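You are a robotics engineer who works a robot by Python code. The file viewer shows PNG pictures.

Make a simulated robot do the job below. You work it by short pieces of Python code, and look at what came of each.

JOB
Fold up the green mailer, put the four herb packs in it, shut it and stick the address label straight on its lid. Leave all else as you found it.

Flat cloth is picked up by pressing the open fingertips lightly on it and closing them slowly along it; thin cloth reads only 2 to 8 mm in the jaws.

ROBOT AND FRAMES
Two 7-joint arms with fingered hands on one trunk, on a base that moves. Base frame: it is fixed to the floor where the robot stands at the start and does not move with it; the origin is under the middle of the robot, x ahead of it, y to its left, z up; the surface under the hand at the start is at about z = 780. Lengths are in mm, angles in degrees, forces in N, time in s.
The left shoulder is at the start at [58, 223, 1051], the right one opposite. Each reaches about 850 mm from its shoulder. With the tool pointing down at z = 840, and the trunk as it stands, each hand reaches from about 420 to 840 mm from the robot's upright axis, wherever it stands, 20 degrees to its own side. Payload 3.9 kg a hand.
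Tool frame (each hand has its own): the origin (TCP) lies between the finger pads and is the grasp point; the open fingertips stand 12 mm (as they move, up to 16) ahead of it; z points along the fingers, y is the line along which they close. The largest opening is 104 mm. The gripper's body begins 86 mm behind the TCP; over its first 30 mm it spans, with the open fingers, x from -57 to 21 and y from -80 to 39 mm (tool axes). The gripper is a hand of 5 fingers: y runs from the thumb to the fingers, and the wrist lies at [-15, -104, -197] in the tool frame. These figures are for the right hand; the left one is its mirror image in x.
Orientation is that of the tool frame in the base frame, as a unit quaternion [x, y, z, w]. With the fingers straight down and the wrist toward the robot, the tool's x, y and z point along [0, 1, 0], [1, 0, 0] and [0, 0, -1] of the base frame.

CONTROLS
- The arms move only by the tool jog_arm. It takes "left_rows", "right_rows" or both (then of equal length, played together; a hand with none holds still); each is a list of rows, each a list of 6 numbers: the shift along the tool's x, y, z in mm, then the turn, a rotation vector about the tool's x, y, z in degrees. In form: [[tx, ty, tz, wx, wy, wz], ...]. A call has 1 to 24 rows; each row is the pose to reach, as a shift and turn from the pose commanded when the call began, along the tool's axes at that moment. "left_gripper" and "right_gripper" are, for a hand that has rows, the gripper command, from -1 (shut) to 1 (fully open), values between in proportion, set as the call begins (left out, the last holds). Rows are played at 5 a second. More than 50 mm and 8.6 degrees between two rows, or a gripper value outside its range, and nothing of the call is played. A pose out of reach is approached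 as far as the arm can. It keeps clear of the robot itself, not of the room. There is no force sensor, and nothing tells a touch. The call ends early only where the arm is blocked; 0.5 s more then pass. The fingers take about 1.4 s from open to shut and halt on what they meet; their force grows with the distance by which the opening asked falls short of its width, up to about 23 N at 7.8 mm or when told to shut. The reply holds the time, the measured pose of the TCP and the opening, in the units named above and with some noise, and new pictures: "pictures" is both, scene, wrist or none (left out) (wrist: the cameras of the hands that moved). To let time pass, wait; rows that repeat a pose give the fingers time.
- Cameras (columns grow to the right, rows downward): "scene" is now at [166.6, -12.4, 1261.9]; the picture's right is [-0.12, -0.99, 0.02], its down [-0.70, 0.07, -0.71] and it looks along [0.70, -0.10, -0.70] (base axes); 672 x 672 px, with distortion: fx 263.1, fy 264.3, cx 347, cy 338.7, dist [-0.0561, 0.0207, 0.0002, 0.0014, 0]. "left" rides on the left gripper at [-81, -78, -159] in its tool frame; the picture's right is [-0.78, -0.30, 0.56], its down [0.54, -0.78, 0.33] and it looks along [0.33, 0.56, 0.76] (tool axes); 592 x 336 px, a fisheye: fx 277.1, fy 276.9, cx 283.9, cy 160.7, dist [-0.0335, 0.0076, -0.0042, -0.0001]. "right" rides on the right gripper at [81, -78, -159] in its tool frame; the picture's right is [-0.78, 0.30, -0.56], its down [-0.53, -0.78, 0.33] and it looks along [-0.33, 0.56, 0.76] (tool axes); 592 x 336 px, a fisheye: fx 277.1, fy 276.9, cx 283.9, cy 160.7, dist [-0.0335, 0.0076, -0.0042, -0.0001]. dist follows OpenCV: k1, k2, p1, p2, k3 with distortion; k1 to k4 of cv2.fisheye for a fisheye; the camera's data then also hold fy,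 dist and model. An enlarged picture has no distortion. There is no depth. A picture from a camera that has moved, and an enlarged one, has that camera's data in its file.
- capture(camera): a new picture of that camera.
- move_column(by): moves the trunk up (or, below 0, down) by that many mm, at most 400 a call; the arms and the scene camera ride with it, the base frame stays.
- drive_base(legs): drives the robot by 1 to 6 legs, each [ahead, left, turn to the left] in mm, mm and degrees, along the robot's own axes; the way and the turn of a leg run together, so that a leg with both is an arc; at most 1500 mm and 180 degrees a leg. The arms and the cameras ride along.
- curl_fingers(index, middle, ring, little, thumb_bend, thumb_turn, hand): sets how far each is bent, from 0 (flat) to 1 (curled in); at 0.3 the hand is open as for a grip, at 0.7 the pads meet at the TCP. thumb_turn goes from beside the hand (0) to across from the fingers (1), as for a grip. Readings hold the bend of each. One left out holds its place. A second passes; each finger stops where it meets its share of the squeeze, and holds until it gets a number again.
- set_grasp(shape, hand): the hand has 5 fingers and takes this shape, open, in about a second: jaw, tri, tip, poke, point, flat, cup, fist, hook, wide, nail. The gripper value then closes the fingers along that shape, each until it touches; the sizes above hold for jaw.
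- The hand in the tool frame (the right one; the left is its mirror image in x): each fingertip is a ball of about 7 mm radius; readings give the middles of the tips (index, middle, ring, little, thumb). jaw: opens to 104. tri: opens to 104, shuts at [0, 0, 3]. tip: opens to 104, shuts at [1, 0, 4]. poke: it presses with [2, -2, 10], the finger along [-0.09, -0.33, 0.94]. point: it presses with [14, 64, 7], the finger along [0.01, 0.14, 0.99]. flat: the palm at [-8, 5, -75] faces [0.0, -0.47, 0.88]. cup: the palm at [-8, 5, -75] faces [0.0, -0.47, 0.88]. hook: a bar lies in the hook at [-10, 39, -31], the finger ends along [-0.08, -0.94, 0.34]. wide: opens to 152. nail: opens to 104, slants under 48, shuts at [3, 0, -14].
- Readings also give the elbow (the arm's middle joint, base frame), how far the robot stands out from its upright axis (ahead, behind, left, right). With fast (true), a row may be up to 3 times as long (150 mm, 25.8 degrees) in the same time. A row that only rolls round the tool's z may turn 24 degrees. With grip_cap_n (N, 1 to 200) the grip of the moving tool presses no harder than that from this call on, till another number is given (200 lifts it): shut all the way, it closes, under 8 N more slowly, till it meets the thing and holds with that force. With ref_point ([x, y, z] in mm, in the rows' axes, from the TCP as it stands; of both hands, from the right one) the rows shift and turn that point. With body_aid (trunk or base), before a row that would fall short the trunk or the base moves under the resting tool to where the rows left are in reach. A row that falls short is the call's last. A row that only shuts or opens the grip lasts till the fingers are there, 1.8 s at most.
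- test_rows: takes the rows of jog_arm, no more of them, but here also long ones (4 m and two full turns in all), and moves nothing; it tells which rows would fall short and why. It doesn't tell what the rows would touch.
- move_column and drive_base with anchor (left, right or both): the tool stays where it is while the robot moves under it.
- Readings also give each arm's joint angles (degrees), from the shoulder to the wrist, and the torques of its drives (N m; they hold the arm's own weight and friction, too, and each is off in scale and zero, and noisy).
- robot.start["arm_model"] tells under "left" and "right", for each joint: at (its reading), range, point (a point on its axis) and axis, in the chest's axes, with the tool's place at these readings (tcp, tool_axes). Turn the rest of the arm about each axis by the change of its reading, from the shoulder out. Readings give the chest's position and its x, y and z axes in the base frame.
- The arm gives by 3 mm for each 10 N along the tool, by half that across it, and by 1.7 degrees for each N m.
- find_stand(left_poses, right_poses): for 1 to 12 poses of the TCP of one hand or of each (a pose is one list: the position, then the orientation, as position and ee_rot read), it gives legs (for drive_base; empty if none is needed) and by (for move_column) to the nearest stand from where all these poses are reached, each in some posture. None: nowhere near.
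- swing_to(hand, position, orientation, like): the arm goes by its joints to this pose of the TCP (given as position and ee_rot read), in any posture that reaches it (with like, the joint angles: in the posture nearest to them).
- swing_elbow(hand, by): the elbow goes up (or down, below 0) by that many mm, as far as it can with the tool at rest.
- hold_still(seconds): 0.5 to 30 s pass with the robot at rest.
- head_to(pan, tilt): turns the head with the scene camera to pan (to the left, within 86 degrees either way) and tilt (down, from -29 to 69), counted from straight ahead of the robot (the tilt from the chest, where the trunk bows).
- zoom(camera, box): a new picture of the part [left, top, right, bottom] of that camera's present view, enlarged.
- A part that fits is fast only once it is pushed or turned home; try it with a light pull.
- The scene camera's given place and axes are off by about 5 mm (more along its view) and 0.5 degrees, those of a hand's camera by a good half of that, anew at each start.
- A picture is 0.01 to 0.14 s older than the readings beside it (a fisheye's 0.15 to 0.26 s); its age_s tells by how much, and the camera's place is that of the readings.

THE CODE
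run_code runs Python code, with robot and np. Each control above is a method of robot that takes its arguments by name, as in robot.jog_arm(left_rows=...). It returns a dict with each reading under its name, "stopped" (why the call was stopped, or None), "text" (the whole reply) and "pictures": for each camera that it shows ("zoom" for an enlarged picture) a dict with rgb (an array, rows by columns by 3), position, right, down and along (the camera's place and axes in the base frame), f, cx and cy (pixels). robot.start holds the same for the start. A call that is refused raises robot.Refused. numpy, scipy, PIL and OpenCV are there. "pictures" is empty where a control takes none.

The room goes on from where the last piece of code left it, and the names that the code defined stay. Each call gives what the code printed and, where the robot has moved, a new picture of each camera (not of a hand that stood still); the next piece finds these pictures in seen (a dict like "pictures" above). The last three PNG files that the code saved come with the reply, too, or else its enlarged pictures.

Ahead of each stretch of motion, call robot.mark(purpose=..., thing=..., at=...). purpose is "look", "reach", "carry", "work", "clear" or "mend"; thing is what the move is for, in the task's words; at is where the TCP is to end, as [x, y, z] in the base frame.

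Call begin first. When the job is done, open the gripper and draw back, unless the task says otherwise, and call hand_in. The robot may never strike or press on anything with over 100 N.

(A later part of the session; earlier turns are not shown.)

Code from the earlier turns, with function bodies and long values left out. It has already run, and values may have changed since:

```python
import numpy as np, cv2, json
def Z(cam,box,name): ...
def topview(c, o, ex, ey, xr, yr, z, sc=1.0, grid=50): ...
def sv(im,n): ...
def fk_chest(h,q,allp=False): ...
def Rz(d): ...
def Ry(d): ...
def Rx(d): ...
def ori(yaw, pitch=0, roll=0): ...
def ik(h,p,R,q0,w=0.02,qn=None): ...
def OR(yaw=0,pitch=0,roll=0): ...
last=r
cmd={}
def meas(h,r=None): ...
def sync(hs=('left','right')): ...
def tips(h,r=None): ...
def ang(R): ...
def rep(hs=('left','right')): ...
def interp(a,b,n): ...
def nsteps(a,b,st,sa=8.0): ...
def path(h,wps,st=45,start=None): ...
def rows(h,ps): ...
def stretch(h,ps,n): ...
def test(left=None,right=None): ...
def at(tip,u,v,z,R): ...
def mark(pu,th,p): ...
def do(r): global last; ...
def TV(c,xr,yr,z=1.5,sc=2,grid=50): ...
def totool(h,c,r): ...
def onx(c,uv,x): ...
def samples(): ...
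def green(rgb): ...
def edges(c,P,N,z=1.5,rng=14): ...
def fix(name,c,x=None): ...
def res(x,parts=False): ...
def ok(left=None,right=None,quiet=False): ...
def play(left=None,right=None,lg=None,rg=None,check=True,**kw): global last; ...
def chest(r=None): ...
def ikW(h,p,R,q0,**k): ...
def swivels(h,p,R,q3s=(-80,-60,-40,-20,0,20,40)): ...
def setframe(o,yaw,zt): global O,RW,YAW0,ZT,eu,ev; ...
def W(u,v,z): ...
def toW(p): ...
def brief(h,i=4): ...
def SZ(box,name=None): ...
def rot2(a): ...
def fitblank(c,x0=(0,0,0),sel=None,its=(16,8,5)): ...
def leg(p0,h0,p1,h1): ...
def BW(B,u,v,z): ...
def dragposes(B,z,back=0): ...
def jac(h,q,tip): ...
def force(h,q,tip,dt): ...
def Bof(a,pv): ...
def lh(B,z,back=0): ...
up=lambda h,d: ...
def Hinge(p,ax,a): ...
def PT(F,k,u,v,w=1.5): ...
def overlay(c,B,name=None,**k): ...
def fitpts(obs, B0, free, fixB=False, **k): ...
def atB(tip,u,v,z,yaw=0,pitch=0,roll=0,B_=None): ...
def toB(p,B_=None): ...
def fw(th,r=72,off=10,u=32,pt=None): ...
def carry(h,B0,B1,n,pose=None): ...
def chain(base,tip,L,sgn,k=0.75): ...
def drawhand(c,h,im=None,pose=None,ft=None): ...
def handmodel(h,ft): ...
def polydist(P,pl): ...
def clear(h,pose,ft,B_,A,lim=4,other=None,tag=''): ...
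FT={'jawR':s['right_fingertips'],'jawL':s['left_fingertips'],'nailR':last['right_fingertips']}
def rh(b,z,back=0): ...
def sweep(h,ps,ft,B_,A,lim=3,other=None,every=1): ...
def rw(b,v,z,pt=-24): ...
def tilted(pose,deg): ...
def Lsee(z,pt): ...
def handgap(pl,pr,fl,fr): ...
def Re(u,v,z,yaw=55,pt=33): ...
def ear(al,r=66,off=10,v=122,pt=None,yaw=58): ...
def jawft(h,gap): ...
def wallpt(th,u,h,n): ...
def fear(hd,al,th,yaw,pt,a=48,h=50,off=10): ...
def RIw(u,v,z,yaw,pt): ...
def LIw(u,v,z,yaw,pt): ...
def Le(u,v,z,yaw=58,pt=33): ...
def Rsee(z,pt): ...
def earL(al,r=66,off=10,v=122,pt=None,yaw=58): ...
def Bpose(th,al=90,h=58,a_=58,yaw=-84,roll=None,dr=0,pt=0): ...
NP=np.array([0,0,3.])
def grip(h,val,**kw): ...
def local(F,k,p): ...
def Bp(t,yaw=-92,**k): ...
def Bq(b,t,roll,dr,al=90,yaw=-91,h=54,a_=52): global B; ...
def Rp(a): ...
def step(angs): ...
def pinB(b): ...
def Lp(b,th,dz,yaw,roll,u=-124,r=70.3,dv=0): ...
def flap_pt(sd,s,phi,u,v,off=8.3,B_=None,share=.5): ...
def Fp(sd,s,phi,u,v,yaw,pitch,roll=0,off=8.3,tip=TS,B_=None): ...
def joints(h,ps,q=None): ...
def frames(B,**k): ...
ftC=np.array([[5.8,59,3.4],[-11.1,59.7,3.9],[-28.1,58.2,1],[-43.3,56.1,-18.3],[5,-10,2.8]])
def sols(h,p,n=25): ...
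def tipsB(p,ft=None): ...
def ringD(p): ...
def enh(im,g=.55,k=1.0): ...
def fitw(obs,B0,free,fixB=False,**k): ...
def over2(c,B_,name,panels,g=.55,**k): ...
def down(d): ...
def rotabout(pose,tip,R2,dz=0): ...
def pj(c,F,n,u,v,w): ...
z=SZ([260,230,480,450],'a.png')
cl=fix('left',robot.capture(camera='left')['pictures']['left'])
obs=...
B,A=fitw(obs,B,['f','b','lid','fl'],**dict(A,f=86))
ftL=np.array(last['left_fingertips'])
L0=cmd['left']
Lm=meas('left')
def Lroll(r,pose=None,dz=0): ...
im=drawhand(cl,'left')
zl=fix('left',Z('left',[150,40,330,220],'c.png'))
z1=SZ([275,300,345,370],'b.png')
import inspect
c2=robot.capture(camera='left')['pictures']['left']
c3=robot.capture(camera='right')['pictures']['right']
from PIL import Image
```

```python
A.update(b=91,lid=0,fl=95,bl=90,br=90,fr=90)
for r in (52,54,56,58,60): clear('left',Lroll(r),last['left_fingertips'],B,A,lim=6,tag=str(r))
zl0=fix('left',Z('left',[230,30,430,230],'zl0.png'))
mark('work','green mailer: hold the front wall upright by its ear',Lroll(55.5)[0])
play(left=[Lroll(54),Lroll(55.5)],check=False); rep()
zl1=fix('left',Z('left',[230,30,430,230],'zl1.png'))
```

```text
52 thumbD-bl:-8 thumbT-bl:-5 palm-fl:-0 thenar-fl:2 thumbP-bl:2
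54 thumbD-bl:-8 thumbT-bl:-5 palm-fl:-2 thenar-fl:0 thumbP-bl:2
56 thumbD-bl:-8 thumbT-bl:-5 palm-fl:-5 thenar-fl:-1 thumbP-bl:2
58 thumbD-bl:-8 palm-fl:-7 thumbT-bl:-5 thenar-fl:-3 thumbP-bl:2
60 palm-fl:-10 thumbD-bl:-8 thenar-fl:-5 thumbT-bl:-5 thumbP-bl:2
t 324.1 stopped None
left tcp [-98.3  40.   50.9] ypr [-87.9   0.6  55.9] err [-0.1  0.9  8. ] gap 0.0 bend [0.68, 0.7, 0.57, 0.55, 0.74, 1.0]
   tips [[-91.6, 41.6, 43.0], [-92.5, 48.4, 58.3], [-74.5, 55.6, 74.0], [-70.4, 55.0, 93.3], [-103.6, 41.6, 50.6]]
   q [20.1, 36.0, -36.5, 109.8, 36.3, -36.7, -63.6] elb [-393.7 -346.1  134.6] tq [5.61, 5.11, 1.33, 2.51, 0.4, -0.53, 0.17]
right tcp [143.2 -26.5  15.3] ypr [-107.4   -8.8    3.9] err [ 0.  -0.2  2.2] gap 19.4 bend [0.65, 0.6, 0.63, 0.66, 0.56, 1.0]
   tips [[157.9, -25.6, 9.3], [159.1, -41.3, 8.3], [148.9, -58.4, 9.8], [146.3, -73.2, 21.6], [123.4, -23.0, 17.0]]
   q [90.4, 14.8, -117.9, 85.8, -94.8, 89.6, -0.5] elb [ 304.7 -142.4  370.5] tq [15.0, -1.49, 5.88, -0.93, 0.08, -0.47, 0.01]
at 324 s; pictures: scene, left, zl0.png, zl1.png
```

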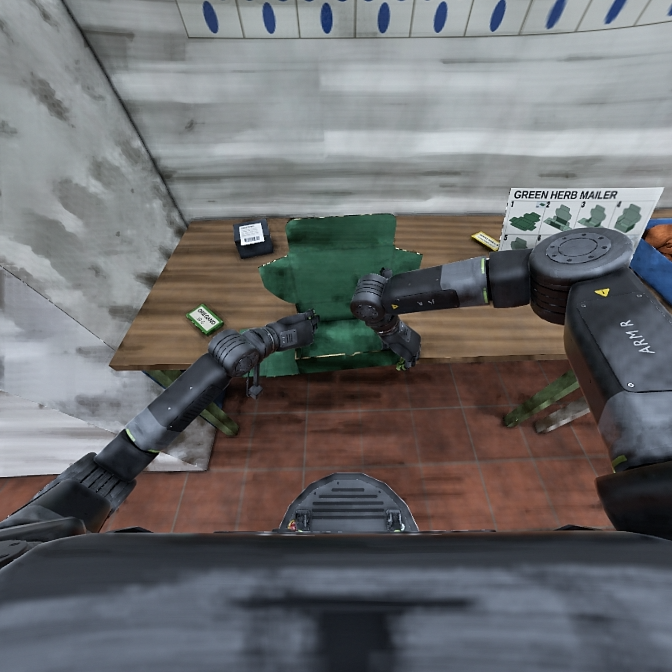

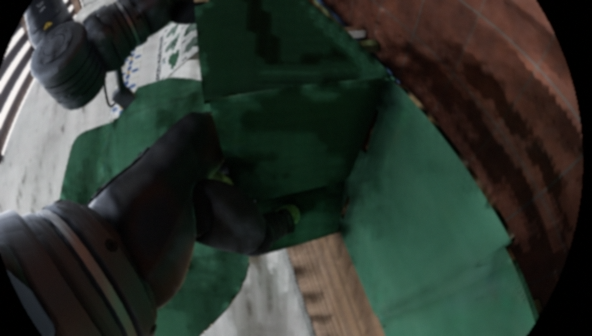

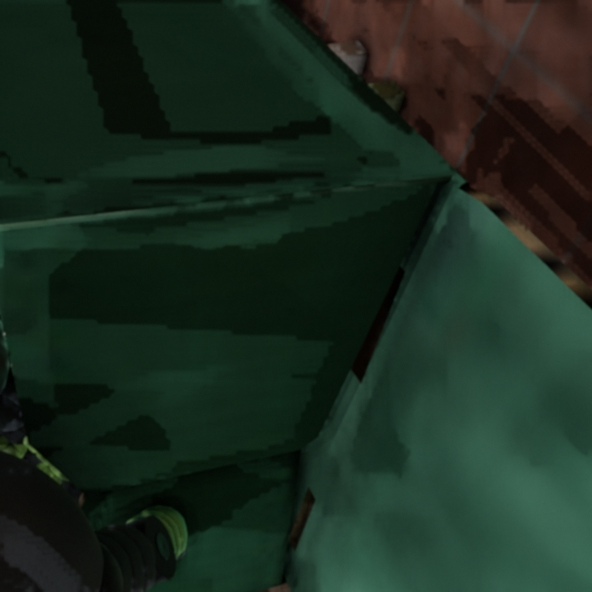

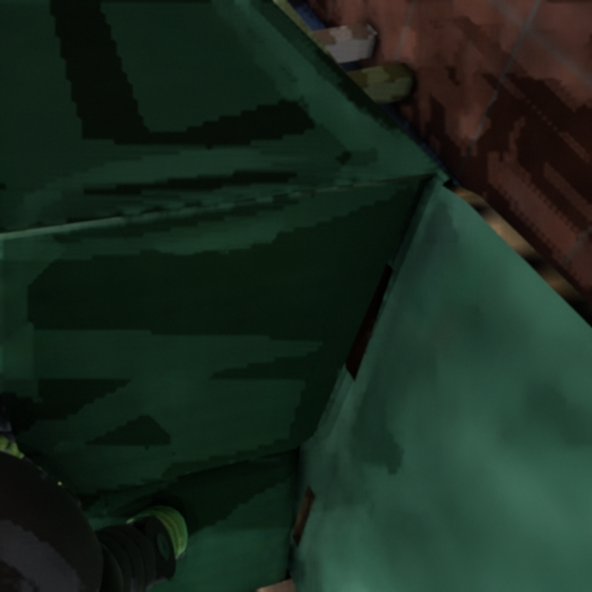

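```python
sv(np.hstack([enh(zl0['rgb'],.5),enh(zl1['rgb'],.5)]),'cmp.png')
zz=fix('left',Z('left',[140,120,340,320],'zz.png')); sv(enh(zz['rgb'],.5),'zz.png')
zs=SZ([270,300,350,380]); sv(enh(zs['rgb'],.6),'zs.png')
print(last['left_fingertips'])
```

```text
[[-5.8, 6.7, 5.6], [10.7, 6.1, 2.7], [27.4, 24.3, -0.5], [42.9, 28.5, -11.9], [0.7, -5.3, 1.6]]
at 324 s; pictures: cmp.png, zz.png, zs.png
```

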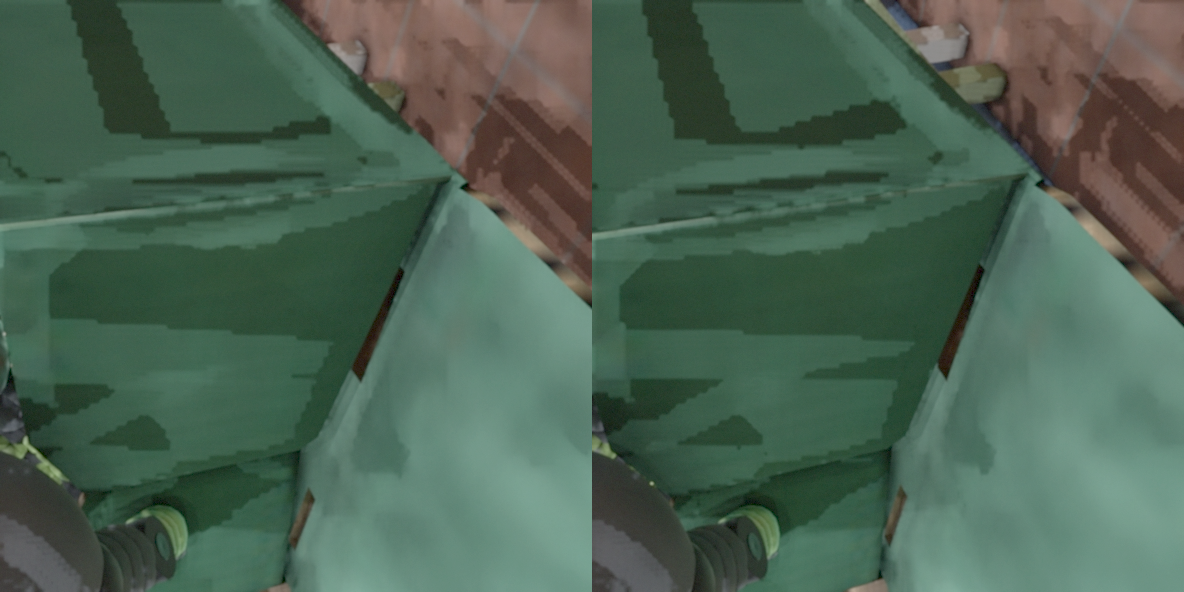

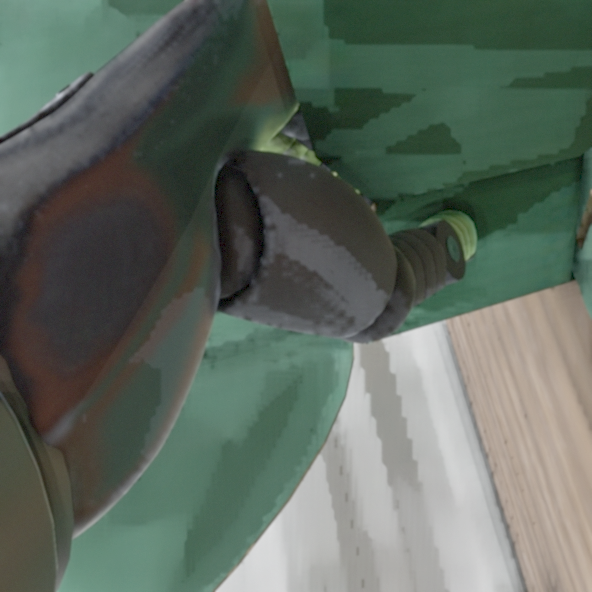

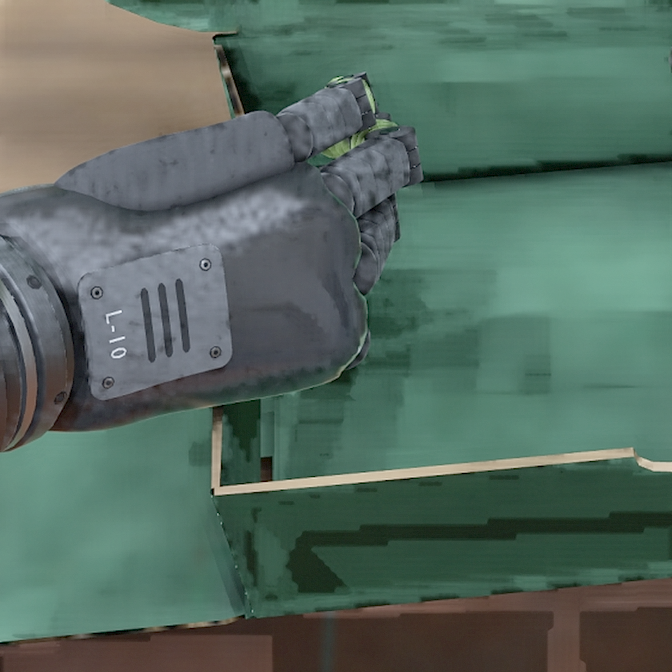

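```python
p0=cmd['right']; print(toW(p0[0]),ang(p0[1]),toB(toW(p0[0])))
def PW(u,v,z,yaw,pitch=0,roll=0): return (W(u,v,z),OR(yaw,pitch,roll))
wps=[PW(150,-27,70,-107,-9,4)+(20,),PW(165,-32,135,-110,-9,2)+(30,),PW(215,-65,180,-145,-22),PW(262,-80,178,180,-30),PW(285,-55,160,135,-8),PW(285,-10,115,100,25)]
ps=path('right',wps)
pre=Fp('r',45,90,198,-8,90,45,off=30)
print(toW(pre[0]),ang(pre[1]))
ps+=path('right',[pre],start=ps[-1])
print(len(ps)); q=joints('right',ps)
Arel=dict(A,sr=45,tr=30,ir=60,f=87)
sweep('right',ps[7:],FT['jawR'],B,Arel,lim=10)
```

```text
[143.1 -26.4  13.1] [-107.6   -9.     4. ] [[120.  -55.8  13.1]]
[215.8  27.1  35.8] [94.4 45.  -0. ]
32
[145. -27.  32.] [92.0, 16.0, -117.0, 87.0, -94.0, 91.0, -1.0] 0.0 24.2
[148. -27.  51.] [95.0, 17.0, -117.0, 89.0, -92.0, 91.0, -1.0] 0.0 23.8
[150. -27.  70.] [98.0, 17.0, -118.0, 91.0, -90.0, 92.0, -1.0] 0.0 23.4
[155. -29.  92.] [101.0, 18.0, -118.0, 92.0, -86.0, 92.0, -2.0] 0.0 22.8
[160. -30. 113.] [104.0, 19.0, -119.0, 93.0, -83.0, 93.0, -2.0] 0.0 22.0
[165. -32. 135.] [108.0, 20.0, -119.0, 94.0, -80.0, 94.0, -3.0] 0.0 21.1
[175. -39. 144.] [108.0, 24.0, -118.0, 96.0, -78.0, 93.0, 2.0] 0.0 21.6
[185. -45. 153.] [109.0, 28.0, -116.0, 99.0, -76.0, 93.0, 8.0] 0.0 22.1
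[195. -52. 162.] [109.0, 32.0, -115.0, 101.0, -75.0, 92.0, 14.0] 0.0 22.5
[205. -58. 171.] [110.0, 36.0, -113.0, 104.0, -74.0, 92.0, 19.0] 0.0 23.0
[215. -65. 180.] [110.0, 41.0, -110.0, 106.0, -73.0, 92.0, 25.0] 0.0 23.4
[224. -68. 180.] [109.0, 44.0, -109.0, 108.0, -74.0, 91.0, 31.0] 0.0 24.0
[234. -71. 179.] [108.0, 46.0, -107.0, 110.0, -75.0, 90.0, 38.0] 0.0 24.6
[243. -74. 179.] [106.0, 49.0, -106.0, 111.0, -76.0, 90.0, 44.0] 0.0 25.3
[253. -77. 178.] [105.0, 52.0, -104.0, 113.0, -78.0, 89.0, 51.0] 0.0 26.0
[262. -80. 178.] [104.0, 54.0, -102.0, 114.0, -79.0, 88.0, 57.0] 0.0 26.7
[265. -76. 175.] [103.0, 53.0, -102.0, 110.0, -76.0, 88.0, 60.0] 0.0 26.5
[269. -73. 173.] [102.0, 53.0, -102.0, 107.0, -73.0, 89.0, 63.0] 0.0 26.3
[272. -69. 170.] [101.0, 52.0, -102.0, 103.0, -70.0, 89.0, 66.0] 0.0 26.1
[275. -66. 168.] [100.0, 52.0, -101.0, 99.0, -67.0, 89.0, 69.0] 0.0 25.9
[278. -62. 165.] [99.0, 52.0, -101.0, 95.0, -64.0, 89.0, 71.0] 0.0 25.7
[282. -59. 163.] [98.0, 51.0, -100.0, 91.0, -61.0, 89.0, 74.0] 0.0 25.5
[285. -55. 160.] [96.0, 51.0, -100.0, 87.0, -59.0, 90.0, 77.0] 0.0 25.4
[285. -47. 152.] [93.0, 52.0, -97.0, 82.0, -55.0, 89.0, 77.0] 0.0 26.1
[285. -40. 145.] [89.0, 52.0, -95.0, 78.0, -51.0, 88.0, 77.0] 0.0 26.8
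[285. -32. 138.] [86.0, 52.0, -92.0, 73.0, -46.0, 88.0, 77.0] 0.0 27.4
[285. -25. 130.] [82.0, 51.0, -90.0, 68.0, -42.0, 87.0, 76.0] 0.0 27.9
[285. -17. 122.] [78.0, 51.0, -87.0, 64.0, -38.0, 86.0, 77.0] 0.0 28.6
[285. -10. 115.] [74.0, 51.0, -84.0, 60.0, -34.0, 86.0, 77.0] 0.0 29.2
[262.   2.  89.] [69.0, 45.0, -82.0, 52.0, -29.0, 87.0, 72.0] 0.0 28.5
[239.  15.  62.] [64.0, 38.0, -80.0, 40.0, -24.0, 90.0, 67.0] 0.0 25.3
[216.  27.  36.] [61.0, 26.0, -77.0, 19.0, -22.0, 99.0, 62.0] 0.2 16.3
23 [239.  15.  62.] middleT-ir:-0 indexT-ir:1 ringT-ir:3 middleD-ir:6 indexD-ir:8 ringD-ir:10
24 [216.  27.  36.] indexD-ir:-9 indexM-ir:-9 ringM-ir:-9 ringD-ir:-9 thumbD-table:-9 thumbT-table:-8 middleM-ir:-8 middleD-ir:-8 littleT-ir:-5
at 324 s; pictures: none, as the robot has not moved
```

```python
wps=[PW(147,-27,50,-107,-9,4)+(10,),PW(152,-28,90,-108,-9,3)+(15,),PW(165,-32,135,-110,-9,2)+(25,)]
ps1=path('right',wps)
wps2=[PW(215,-65,180,-145,-22),PW(258,-80,178,180,-30),PW(282,-55,160,135,-8),PW(280,-20,115,92,28)]
ps2=path('right',wps2,start=ps1[-1])
sweep('right',ps1,FT['jawR'],B,dict(A,sr=90,tr=50,ir=118,f=87),lim=8,other=('left',meas('left'),last['left_fingertips']))
print('--'); sweep('right',ps2,ftC,B,Arel,lim=15,other=('left',meas('left'),last['left_fingertips']))
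print(ok(right=ps1),len(ps1),len(ps2))
q=joints('right',ps1[-1:]+ps2[2::3])
for s_,ph_,u_,yw,pt_,off in [(45,90,200,78,48,30),(45,90,200,78,48,8.3),(65,90,200,80,50,8.3),(88,90,198,84,50,8.3)]:
    p=Fp('r',s_,ph_,u_,-8,yw,pt_,off=off); print(tipsB(p,ftC)); q=joints('right',[p],q); clear('right',p,ftC,B,dict(A,sr=s_,tr=30,ir=60),lim=6)
```

```text
0 [144. -27.  22.] indexT-table:4 thenar-ir:5 thenar-tr:6
--
True 9 24
[165. -32. 135.] [108.0, 20.0, -119.0, 94.0, -80.0, 94.0, -3.0] 0.0 21.1
[195. -52. 162.] [109.0, 32.0, -115.0, 101.0, -75.0, 92.0, 14.0] 0.0 22.5
[224. -68. 180.] [109.0, 43.0, -109.0, 108.0, -74.0, 91.0, 31.0] 0.0 24.0
[249. -77. 178.] [105.0, 51.0, -104.0, 113.0, -78.0, 89.0, 51.0] 0.0 26.2
[265. -73. 173.] [102.0, 52.0, -102.0, 107.0, -73.0, 88.0, 63.0] 0.0 26.5
[275. -62. 165.] [99.0, 51.0, -101.0, 95.0, -64.0, 89.0, 72.0] 0.0 25.9
[282. -50. 154.] [93.0, 52.0, -97.0, 84.0, -55.0, 88.0, 78.0] 0.0 26.8
[281. -35. 134.] [81.0, 55.0, -88.0, 75.0, -44.0, 84.0, 80.0] 0.0 31.4
[280. -20. 115.] [67.0, 57.0, -77.0, 69.0, -33.0, 77.0, 82.0] 0.0 38.0
[[156.0, -4.0, 79.0], [159.0, 12.0, 79.0], [165.0, 28.0, 80.0], [184.0, 40.0, 91.0], [202.0, -13.0, 28.0]]
[218.  28.  37.] [53.0, 38.0, -69.0, 44.0, -18.0, 79.0, 65.0] 0.0 36.1
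 ringD-ir:-8 indexD-ir:-7 indexM-ir:-7 middleD-ir:-6 middleM-ir:-5 ringT-ir:-3 ringM-ir:1 middleT-ir:3 indexT-ir:5
[[141.0, -4.0, 94.0], [143.0, 12.0, 94.0], [150.0, 28.0, 95.0], [169.0, 40.0, 107.0], [187.0, -13.0, 43.0]]
[202.  27.  53.] [52.0, 40.0, -68.0, 51.0, -19.0, 74.0, 68.0] 0.0 40.6
 ringD-ir:-8 indexD-ir:-7 indexM-ir:-7 middleD-ir:-6 middleM-ir:-5 ringT-ir:-3 ringM-ir:1 thumbT-sr:1 middleT-ir:3
[[124.0, -6.0, 113.0], [126.0, 11.0, 113.0], [132.0, 27.0, 114.0], [151.0, 39.0, 125.0], [168.0, -13.0, 60.0]]
[184.  25.  70.] [53.0, 40.0, -68.0, 53.0, -18.0, 74.0, 69.0] 0.0 40.6
 thumbT-sr:1 indexT-ir:3 middleT-ir:4
[[97.0, -9.0, 121.0], [98.0, 8.0, 121.0], [103.0, 24.0, 122.0], [121.0, 38.0, 133.0], [142.0, -13.0, 69.0]]
[158.  23.  78.] [55.0, 37.0, -70.0, 54.0, -19.0, 75.0, 71.0] 0.0 39.7
 thumbT-sr:1
at 324 s; pictures: scene
```

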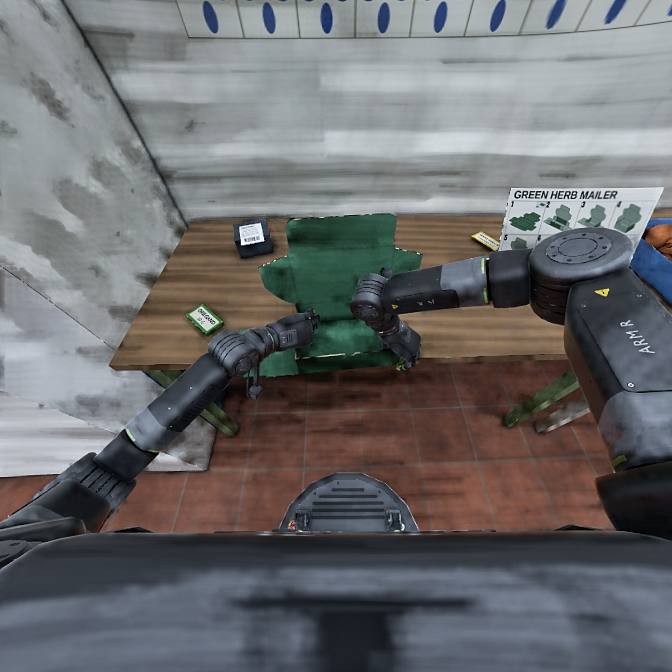

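```python
mark('mend','green mailer: right side wall, regrip to press the tabs home',ps1[-1][0])
p0=cmd['right']
play(right=[(p0[0]+np.array([0,0,3.]),p0[1]),(p0[0]+np.array([0,0,7.]),p0[1])]+ps1[0:],rg=1,check=False); rep()
zl2=fix('left',Z('left',[230,30,430,230],'zl2.png')); sv(enh(zl2['rgb'],.5),'zl2.png')
zs=SZ([270,260,470,400]); sv(enh(zs['rgb'],.6),'zs.png')
```

```text
t 327.2 stopped None
left tcp [-98.5  39.9  50.7] ypr [-87.9   0.6  55.9] err [-0.3  0.8  7.8] gap 0.0 bend [0.68, 0.7, 0.57, 0.55, 0.74, 1.0]
   tips [[-91.8, 41.5, 42.8], [-92.6, 48.3, 58.1], [-74.7, 55.5, 73.8], [-70.6, 54.9, 93.1], [-103.8, 41.5, 50.4]]
   q [20.0, 36.0, -36.5, 109.9, 36.2, -36.7, -63.6] elb [-393.7 -346.1  134.6] tq [6.0, 5.27, 1.22, 1.92, 0.4, -0.63, 0.17]
right tcp [164.2 -32.  135.4] ypr [-109.9   -8.7    1.9] err [-0.8 -0.   0.4] gap 99.5 bend [0.31, 0.3, 0.3, 0.3, 0.32, 0.97]
   tips [[219.5, -45.5, 123.9], [214.1, -61.5, 121.9], [210.7, -78.7, 125.9], [205.3, -92.0, 144.5], [108.4, -12.0, 143.4]]
   q [102.3, 22.2, -111.3, 94.3, -84.8, 100.1, -2.1] elb [ 346.9 -157.7  435.9] tq [15.25, 0.48, 5.53, -1.32, -0.18, 0.63, 0.02]
at 327 s; pictures: scene, right, zl2.png, zs.png
```

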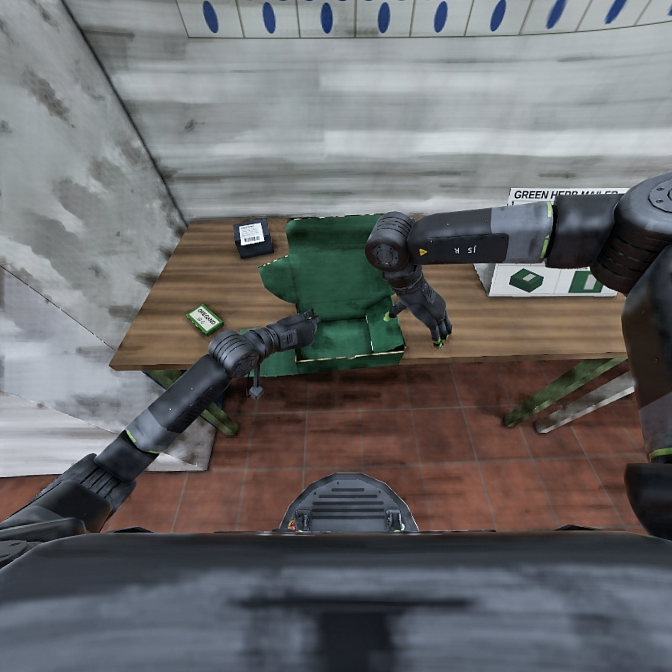

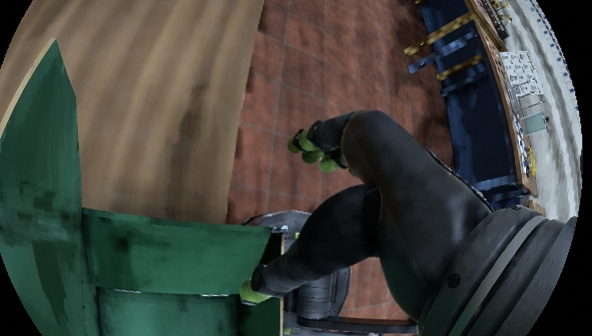

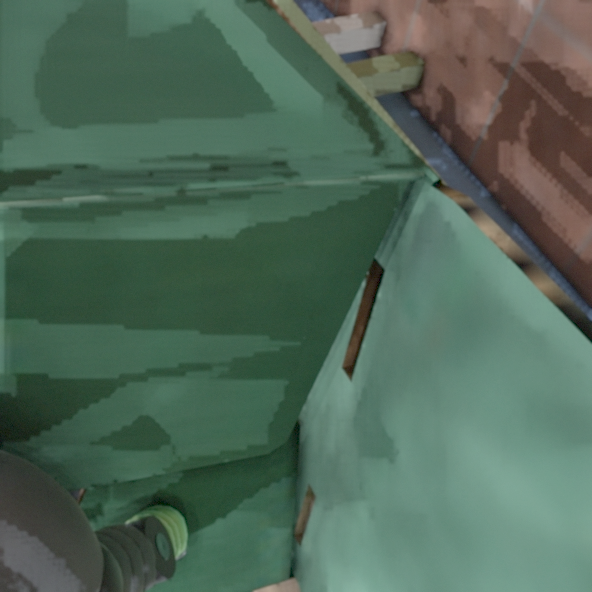

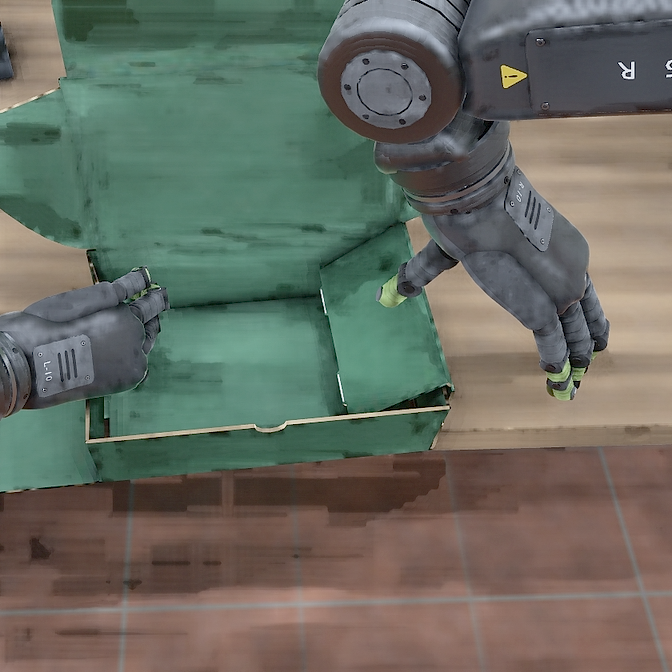

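```python
zs=SZ([345,290,425,370]); sv(enh(zs['rgb'],.6),'zs.png')
zr=fix('right',Z('right',[60,140,330,336],'zr.png')); sv(enh(zr['rgb'],.55),'zr.png')
zs2=SZ([280,300,360,380]); sv(enh(zs2['rgb'],.6),'zs2.png')
```

```text
at 327 s; pictures: zs.png, zr.png, zs2.png
```

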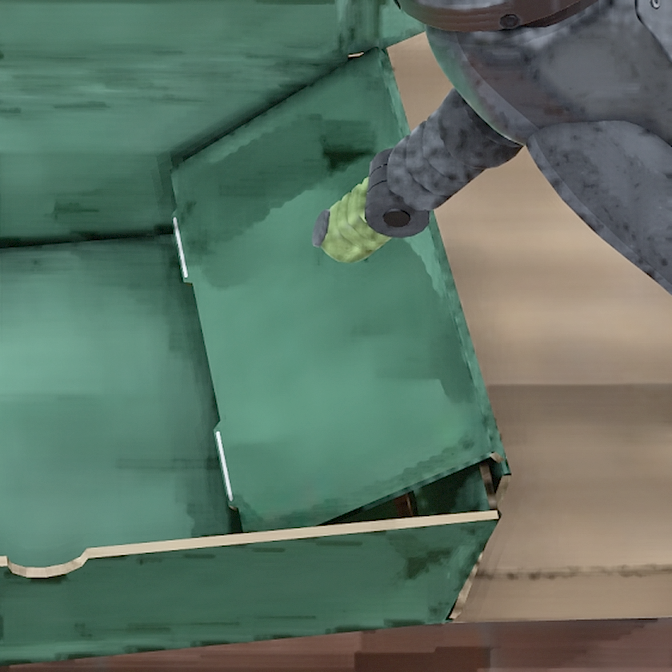

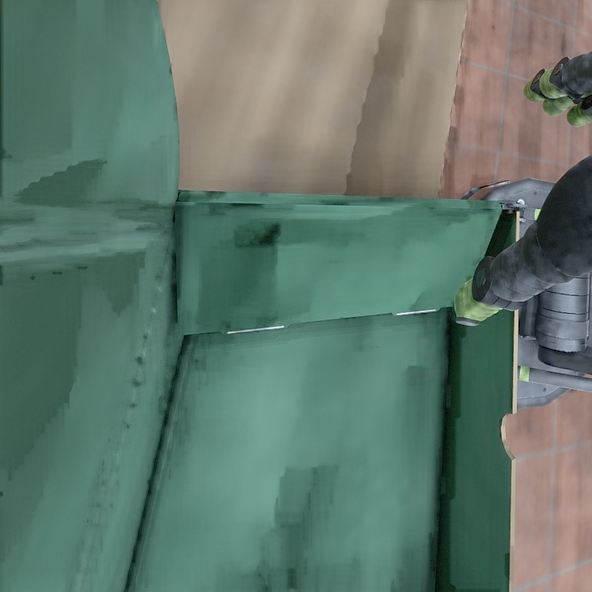

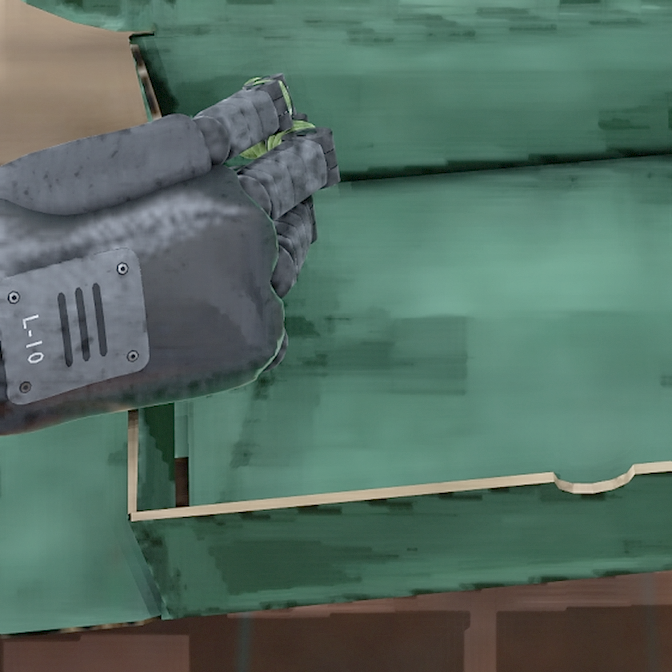

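```python
obs=[(zs,'ir',298.5,57,3,(175,218)),(zs,'ir',298.5,29,3,(185,277)),(zs,'ir',298.5,-29,3,(219,432)),(zs,'ir',298.5,-57,3,(230,499)),
     (zr,'ir',298.5,57,3,(229,332)),(zr,'ir',298.5,29,3,(283,327)),(zr,'ir',298.5,-29,3,(398,314)),(zr,'ir',298.5,-57,3,(437,311)),
     (zs,'f',126,-162.5,0,(498,518)),(zs2,'f',-126,-162.5,0,(133,520)),(zs2,'base',-129,-81.5,0,(163,619)),(zs,'sr',210,83,0,(386,47)),(zs,'sr',210,-83,0,(510,474))]
Bf,Af=fitw(obs,B,['f','sr','ir'],**dict(A,tr=45,ir=80,sr=88,f=80))
wps2=[PW(205,-62,175,-145,-20),PW(240,-75,178,180,-28),PW(240,-50,172,138,-10),PW(175,5,150,96,12)]
ps2=path('right',wps2)
sweep('right',ps2,ftC,B,Af,lim=15,other=('left',meas('left'),last['left_fingertips']))
q=joints('right',ps2[3::4]+ps2[-1:])
for r in (60,64,68): joints('left',[Lroll(r)])
```

```text
B [18.8 19.3  4.4] {'f': 81.7, 'sr': 88.8, 'ir': 80.2} res mm [1.2 1.7 1.7 2.1 3.5 2.3 4.4 1.4 1.4 1.1 0.5 1.8 1.6]
[197. -56. 167.] [109.0, 34.0, -113.0, 102.0, -73.0, 92.0, 19.0] 0.0 22.7
[226. -70. 177.] [107.0, 45.0, -107.0, 108.0, -74.0, 90.0, 45.0] 0.0 25.4
[240. -67. 176.] [103.0, 48.0, -103.0, 104.0, -70.0, 88.0, 66.0] 0.0 26.9
[240. -50. 172.] [98.0, 46.0, -100.0, 89.0, -59.0, 88.0, 81.0] 0.0 27.1
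[197. -13. 157.] [86.0, 45.0, -89.0, 80.0, -52.0, 77.0, 97.0] 0.0 38.0
[175.   5. 150.] [80.0, 46.0, -83.0, 80.0, -51.0, 68.0, 105.0] 0.0 46.6
[-98.  39.  43.] [25.0, 42.0, -48.0, 109.0, 24.0, -27.0, -49.0] 0.0 35.3
[-98.  39.  43.] [23.0, 42.0, -48.0, 108.0, 17.0, -23.0, -46.0] 0.0 35.6
[-98.  39.  42.] [21.0, 41.0, -48.0, 108.0, 8.0, -20.0, -42.0] 0.0 36.2
at 327 s; pictures: none, as the robot has not moved
```

```python
A=dict(Af)
mark('mend','green mailer: right side wall, regrip to press the tabs home',ps2[-1][0])
n=len(ps2)
play(left=[Lroll(55.5+5.5*min(1,(i+1)/10)) for i in range(n)],right=ps2,check=False); rep()
zs2=SZ([280,300,360,380]); sv(enh(zs2['rgb'],.6),'zs2.png')
zl2=fix('left',Z('left',[230,30,430,230],'zl2.png')); sv(enh(zl2['rgb'],.5),'zl2.png')
print(last['left_fingertips'])
```

```text
t 332.2 stopped None
left tcp [-97.7  40.2  49.8] ypr [-88.3   0.3  60.8] err [0.4 1.3 7.1] gap 0.0 bend [0.68, 0.7, 0.57, 0.55, 0.67, 1.0]
   tips [[-91.1, 42.5, 42.0], [-92.5, 49.0, 57.6], [-73.8, 53.8, 74.0], [-69.6, 51.5, 93.1], [-103.1, 41.8, 49.6]]
   q [16.7, 34.9, -35.0, 109.9, 32.5, -32.0, -66.4] elb [-388.8 -358.1  128.3] tq [4.82, 5.12, 0.92, 1.5, 0.17, -0.64, -0.05]
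right tcp [174.8   4.6 150.2] ypr [96.  11.8 -0. ] err [-0.2 -0.4  0.2] gap 99.5 bend [0.31, 0.3, 0.3, 0.3, 0.32, 0.97]
   tips [[118.6, -7.2, 159.1], [116.0, 9.5, 158.0], [113.4, 26.5, 163.1], [119.1, 40.9, 180.7], [232.8, 10.6, 136.9]]
   q [91.7, 45.5, -101.1, 80.1, -39.2, 62.4, 99.2] elb [ 454.7 -224.9  381.4] tq [15.24, 0.49, 7.4, -0.75, 0.65, -0.2, 0.02]
[[-5.8, 6.7, 5.6], [11.0, 5.5, 3.7], [27.4, 24.3, -0.5], [42.9, 28.5, -11.9], [0.7, -5.3, 1.6]]
at 332 s; pictures: scene, right, left, zs2.png, zl2.png
```

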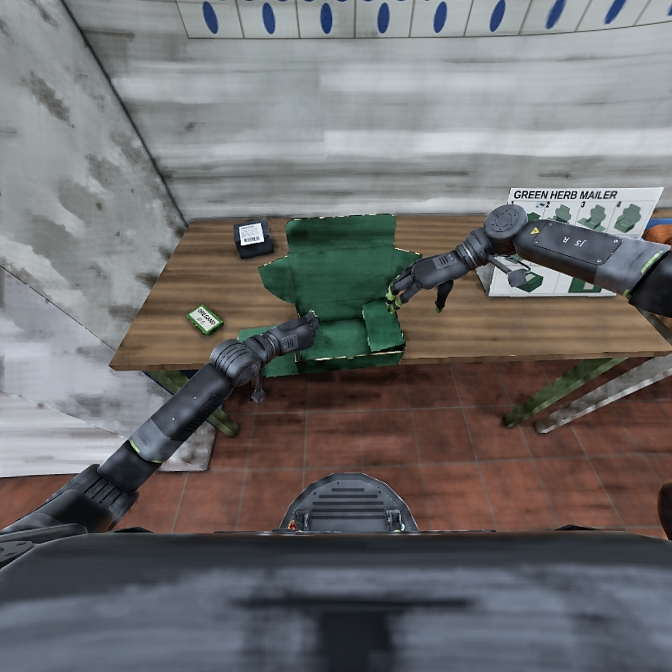

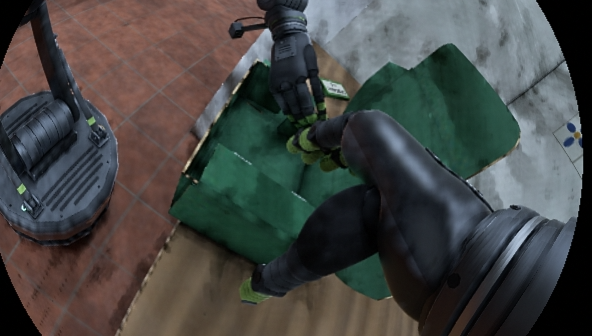

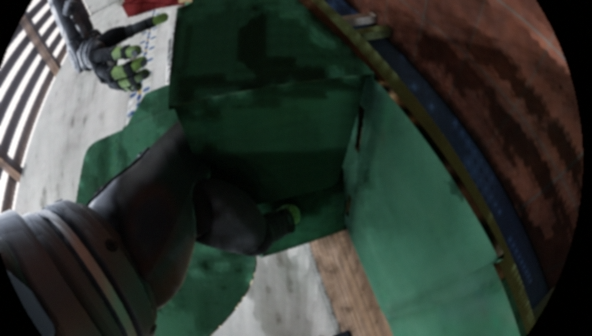

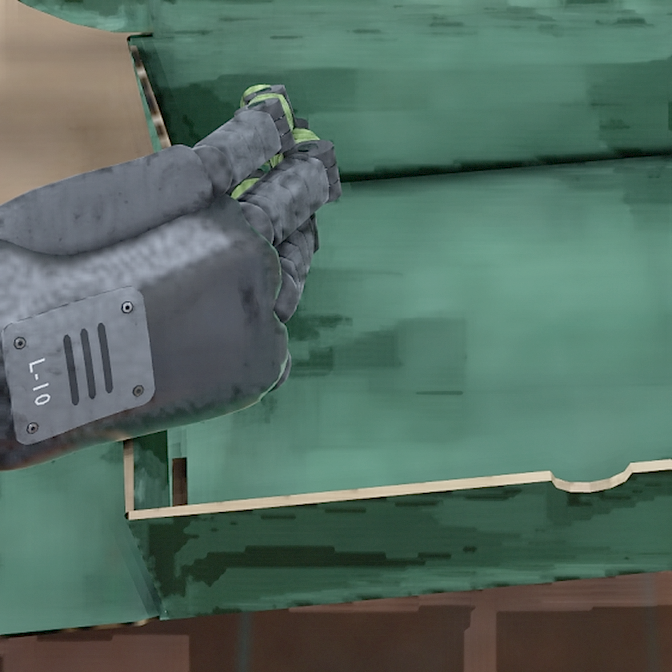

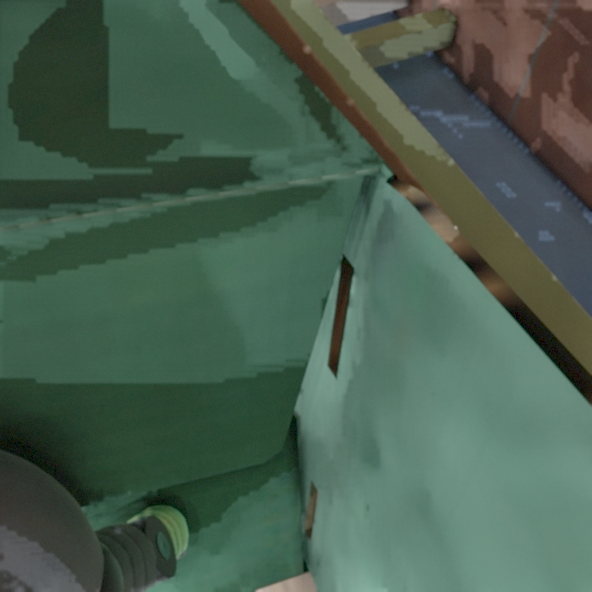

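```python
B=np.array([18.9,19.6,4.4])
RG=np.array(last['right_fingertips'][2]); ftO=np.array(last['right_fingertips'])
k1=atB(RG,100,-112,112,88,10,-12); k2=atB(RG,95,-110,72,88,10,-12); k3=atB(RG,95,-91.8,72,88,10,-12)
ps=path('right',[k1,k2+(25,),k3+(7,)])
sweep('right',ps,ftO,B,A,lim=6)
print(tipsB(k3,ftO)); clear('right',k3,ftO,B,dict(A,f=89),lim=8); q=joints('right',[k1,k2,k3]); print(len(ps),ok(right=ps))
```

```text
4 [ 182. -106.   55.] littleT-f:5
5 [ 182. -100.   55.] ringD-f:3 ringT-f:4 littleT-f:4 ringM-f:6
6 [181. -94.  55.] ringD-f:-3 ringT-f:-2 ringM-f:1 littleT-f:4
7 [181. -88.  55.] ringD-f:-8 ringT-f:-7 ringM-f:-2
[[96.0, -124.0, 61.0], [95.0, -108.0, 63.0], [95.0, -92.0, 72.0], [102.0, -82.0, 92.0], [212.0, -119.0, 44.0]]
 ringT-f:1 ringD-f:1 littleT-f:3 ringM-f:4 ringT-ir:7
[ 187. -107.   95.] [57.0, 66.0, -71.0, 115.0, -72.0, 48.0, 112.0] 0.0 28.8
[ 182. -106.   55.] [51.0, 63.0, -70.0, 112.0, -75.0, 45.0, 109.0] 0.0 32.2
[181. -88.  55.] [54.0, 61.0, -71.0, 108.0, -73.0, 47.0, 108.0] 0.0 35.9
8 True
at 332 s; pictures: scene
```

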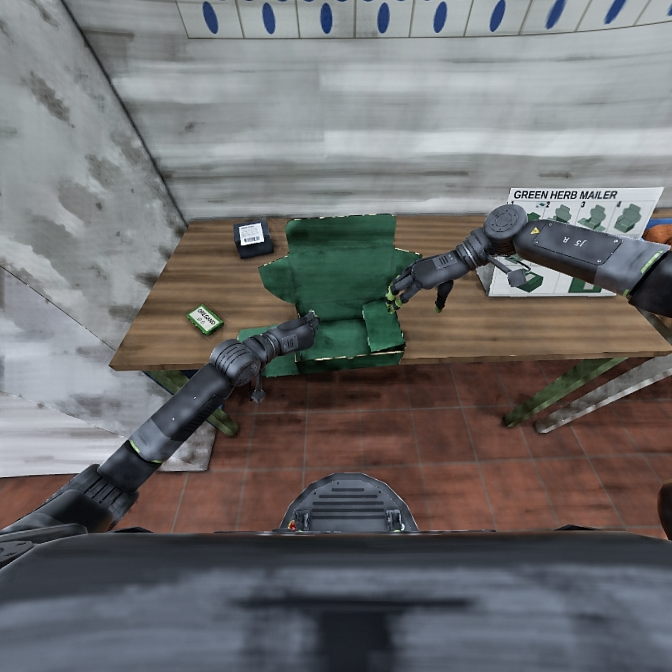

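```python
k1=atB(RG,100,-114,114,88,10,-12); k2=atB(RG,95,-111,72,88,10,-12)
ps=path('right',[k1,k2+(25,),k3+(6,)]); n=len(ps)
mark('work','green mailer: front wall upright',k3[0])
play(left=[Lroll(61-2*min(1,(i+1)/3)) for i in range(n)],right=ps,check=False); rep()
zs2=SZ([280,300,360,380]); sv(enh(zs2['rgb'],.6),'zs2.png')
zl2=fix('left',Z('left',[230,30,430,230],'zl2.png')); sv(enh(zl2['rgb'],.5),'zl2.png')
zs=SZ([345,290,425,370]); sv(enh(zs['rgb'],.6),'zs.png')
```

```text
t 334.9 stopped None
left tcp [-97.6  40.   49.4] ypr [-88.3   0.3  59.7] err [0.5 1.1 6.6] gap 0.0 bend [0.68, 0.7, 0.57, 0.55, 0.74, 1.0]
   tips [[-91.0, 42.1, 41.6], [-92.9, 48.6, 57.3], [-73.8, 54.0, 73.4], [-69.6, 52.1, 92.5], [-103.0, 41.6, 49.2]]
   q [17.4, 35.0, -35.4, 109.6, 33.6, -33.0, -66.1] elb [-392.3 -355.3  128.3] tq [5.79, 4.57, 0.97, 2.55, 0.44, -0.48, 0.19]
right tcp [179.7 -86.8  54.4] ypr [ 92.7  10.1 -12. ] err [-1.1  0.7 -0.9] gap 97.2 bend [0.31, 0.3, 0.3, 0.3, 0.29, 0.97]
   tips [[122.8, -96.6, 60.2], [121.2, -79.9, 62.6], [120.3, -64.4, 70.0], [125.6, -54.2, 91.5], [238.0, -81.5, 42.6]]
   q [83.5, 60.6, -109.1, 107.9, -54.9, 32.4, 97.1] elb [ 510.9 -294.8  355.6] tq [10.76, 0.62, 6.45, -0.1, 0.39, -0.61, 0.12]
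at 337 s; pictures: scene, right, zs2.png, zl2.png, zs.png
```

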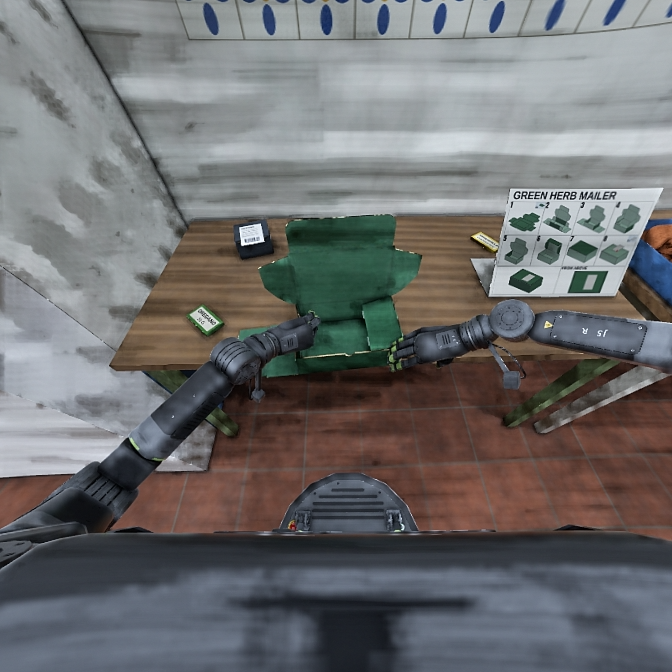

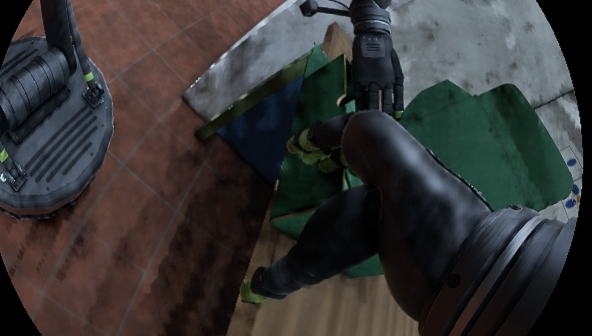

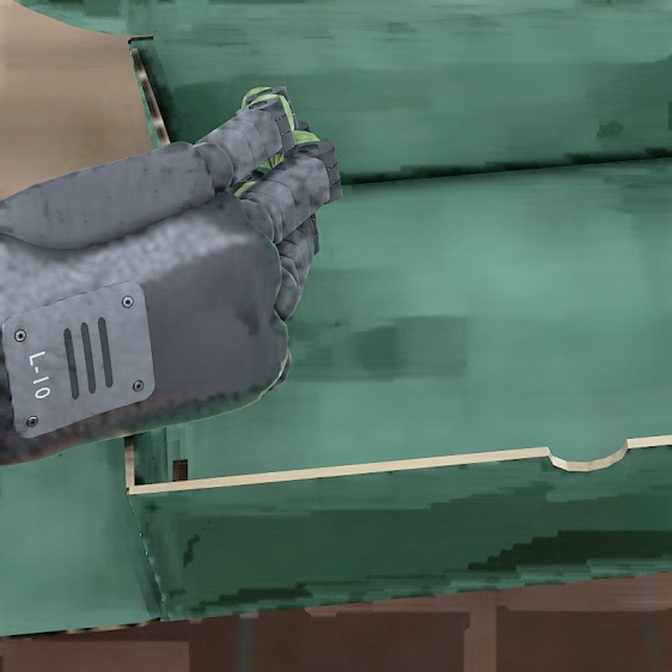

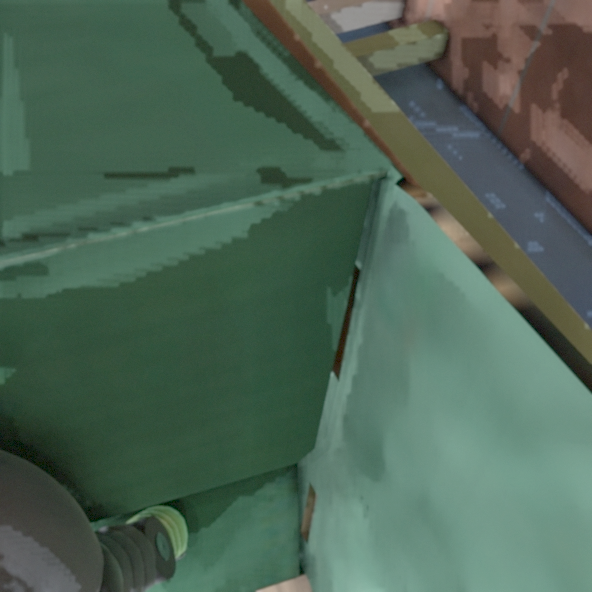

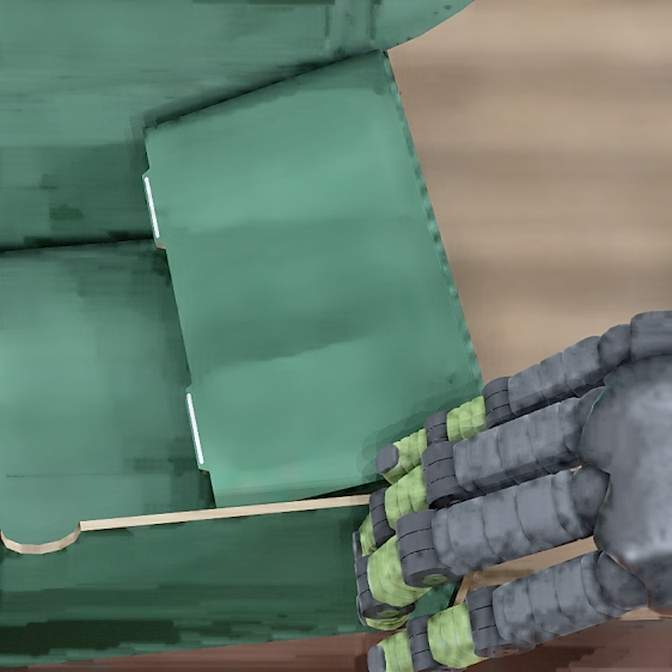

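```python
k4=atB(RG,95,-90.0,72,88,10,-12)
mark('work','green mailer: hold the front wall upright by its ear',Lroll(63.5)[0])
play(left=[Lroll(59),Lroll(60.5),Lroll(62),Lroll(63.5)],right=[k4]*4,check=False); rep()
zs2=SZ([280,300,360,380]); sv(enh(zs2['rgb'],.6),'zs2.png')
zl2=fix('left',Z('left',[230,30,430,230],'zl2.png')); sv(enh(zl2['rgb'],.5),'zl2.png')
zs=SZ([345,290,425,370]); sv(enh(zs['rgb'],.6),'zs.png')
```

```text
t 338.5 stopped None
left tcp [-97.9  39.9  49.7] ypr [-88.2   0.3  63.1] err [0.2 1.1 7.1] gap 0.0 bend [0.68, 0.7, 0.57, 0.55, 0.67, 1.0]
   tips [[-91.3, 42.5, 42.0], [-91.4, 48.9, 57.9], [-74.0, 52.5, 74.4], [-69.8, 49.5, 93.4], [-103.3, 41.5, 49.6]]
   q [15.4, 34.6, -34.9, 109.5, 30.7, -29.5, -67.1] elb [-392.2 -366.5  126.1] tq [4.6, 5.73, 0.92, 1.93, 0.19, -0.77, -0.08]
right tcp [180.  -85.5  54.7] ypr [ 92.7  10.  -12.1] err [-0.7  0.3 -0.6] gap 97.1 bend [0.31, 0.3, 0.3, 0.3, 0.33, 0.97]
   tips [[123.1, -95.3, 60.4], [121.5, -78.6, 62.8], [119.9, -64.3, 70.0], [125.9, -52.9, 91.7], [238.4, -80.1, 43.1]]
   q [83.5, 60.4, -109.0, 107.4, -54.7, 32.6, 97.0] elb [ 511.7 -293.9  359.6] tq [11.49, 1.28, 6.9, 0.12, 0.38, -0.53, 0.16]
at 340 s; pictures: scene, left, zs2.png, zl2.png, zs.png
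```

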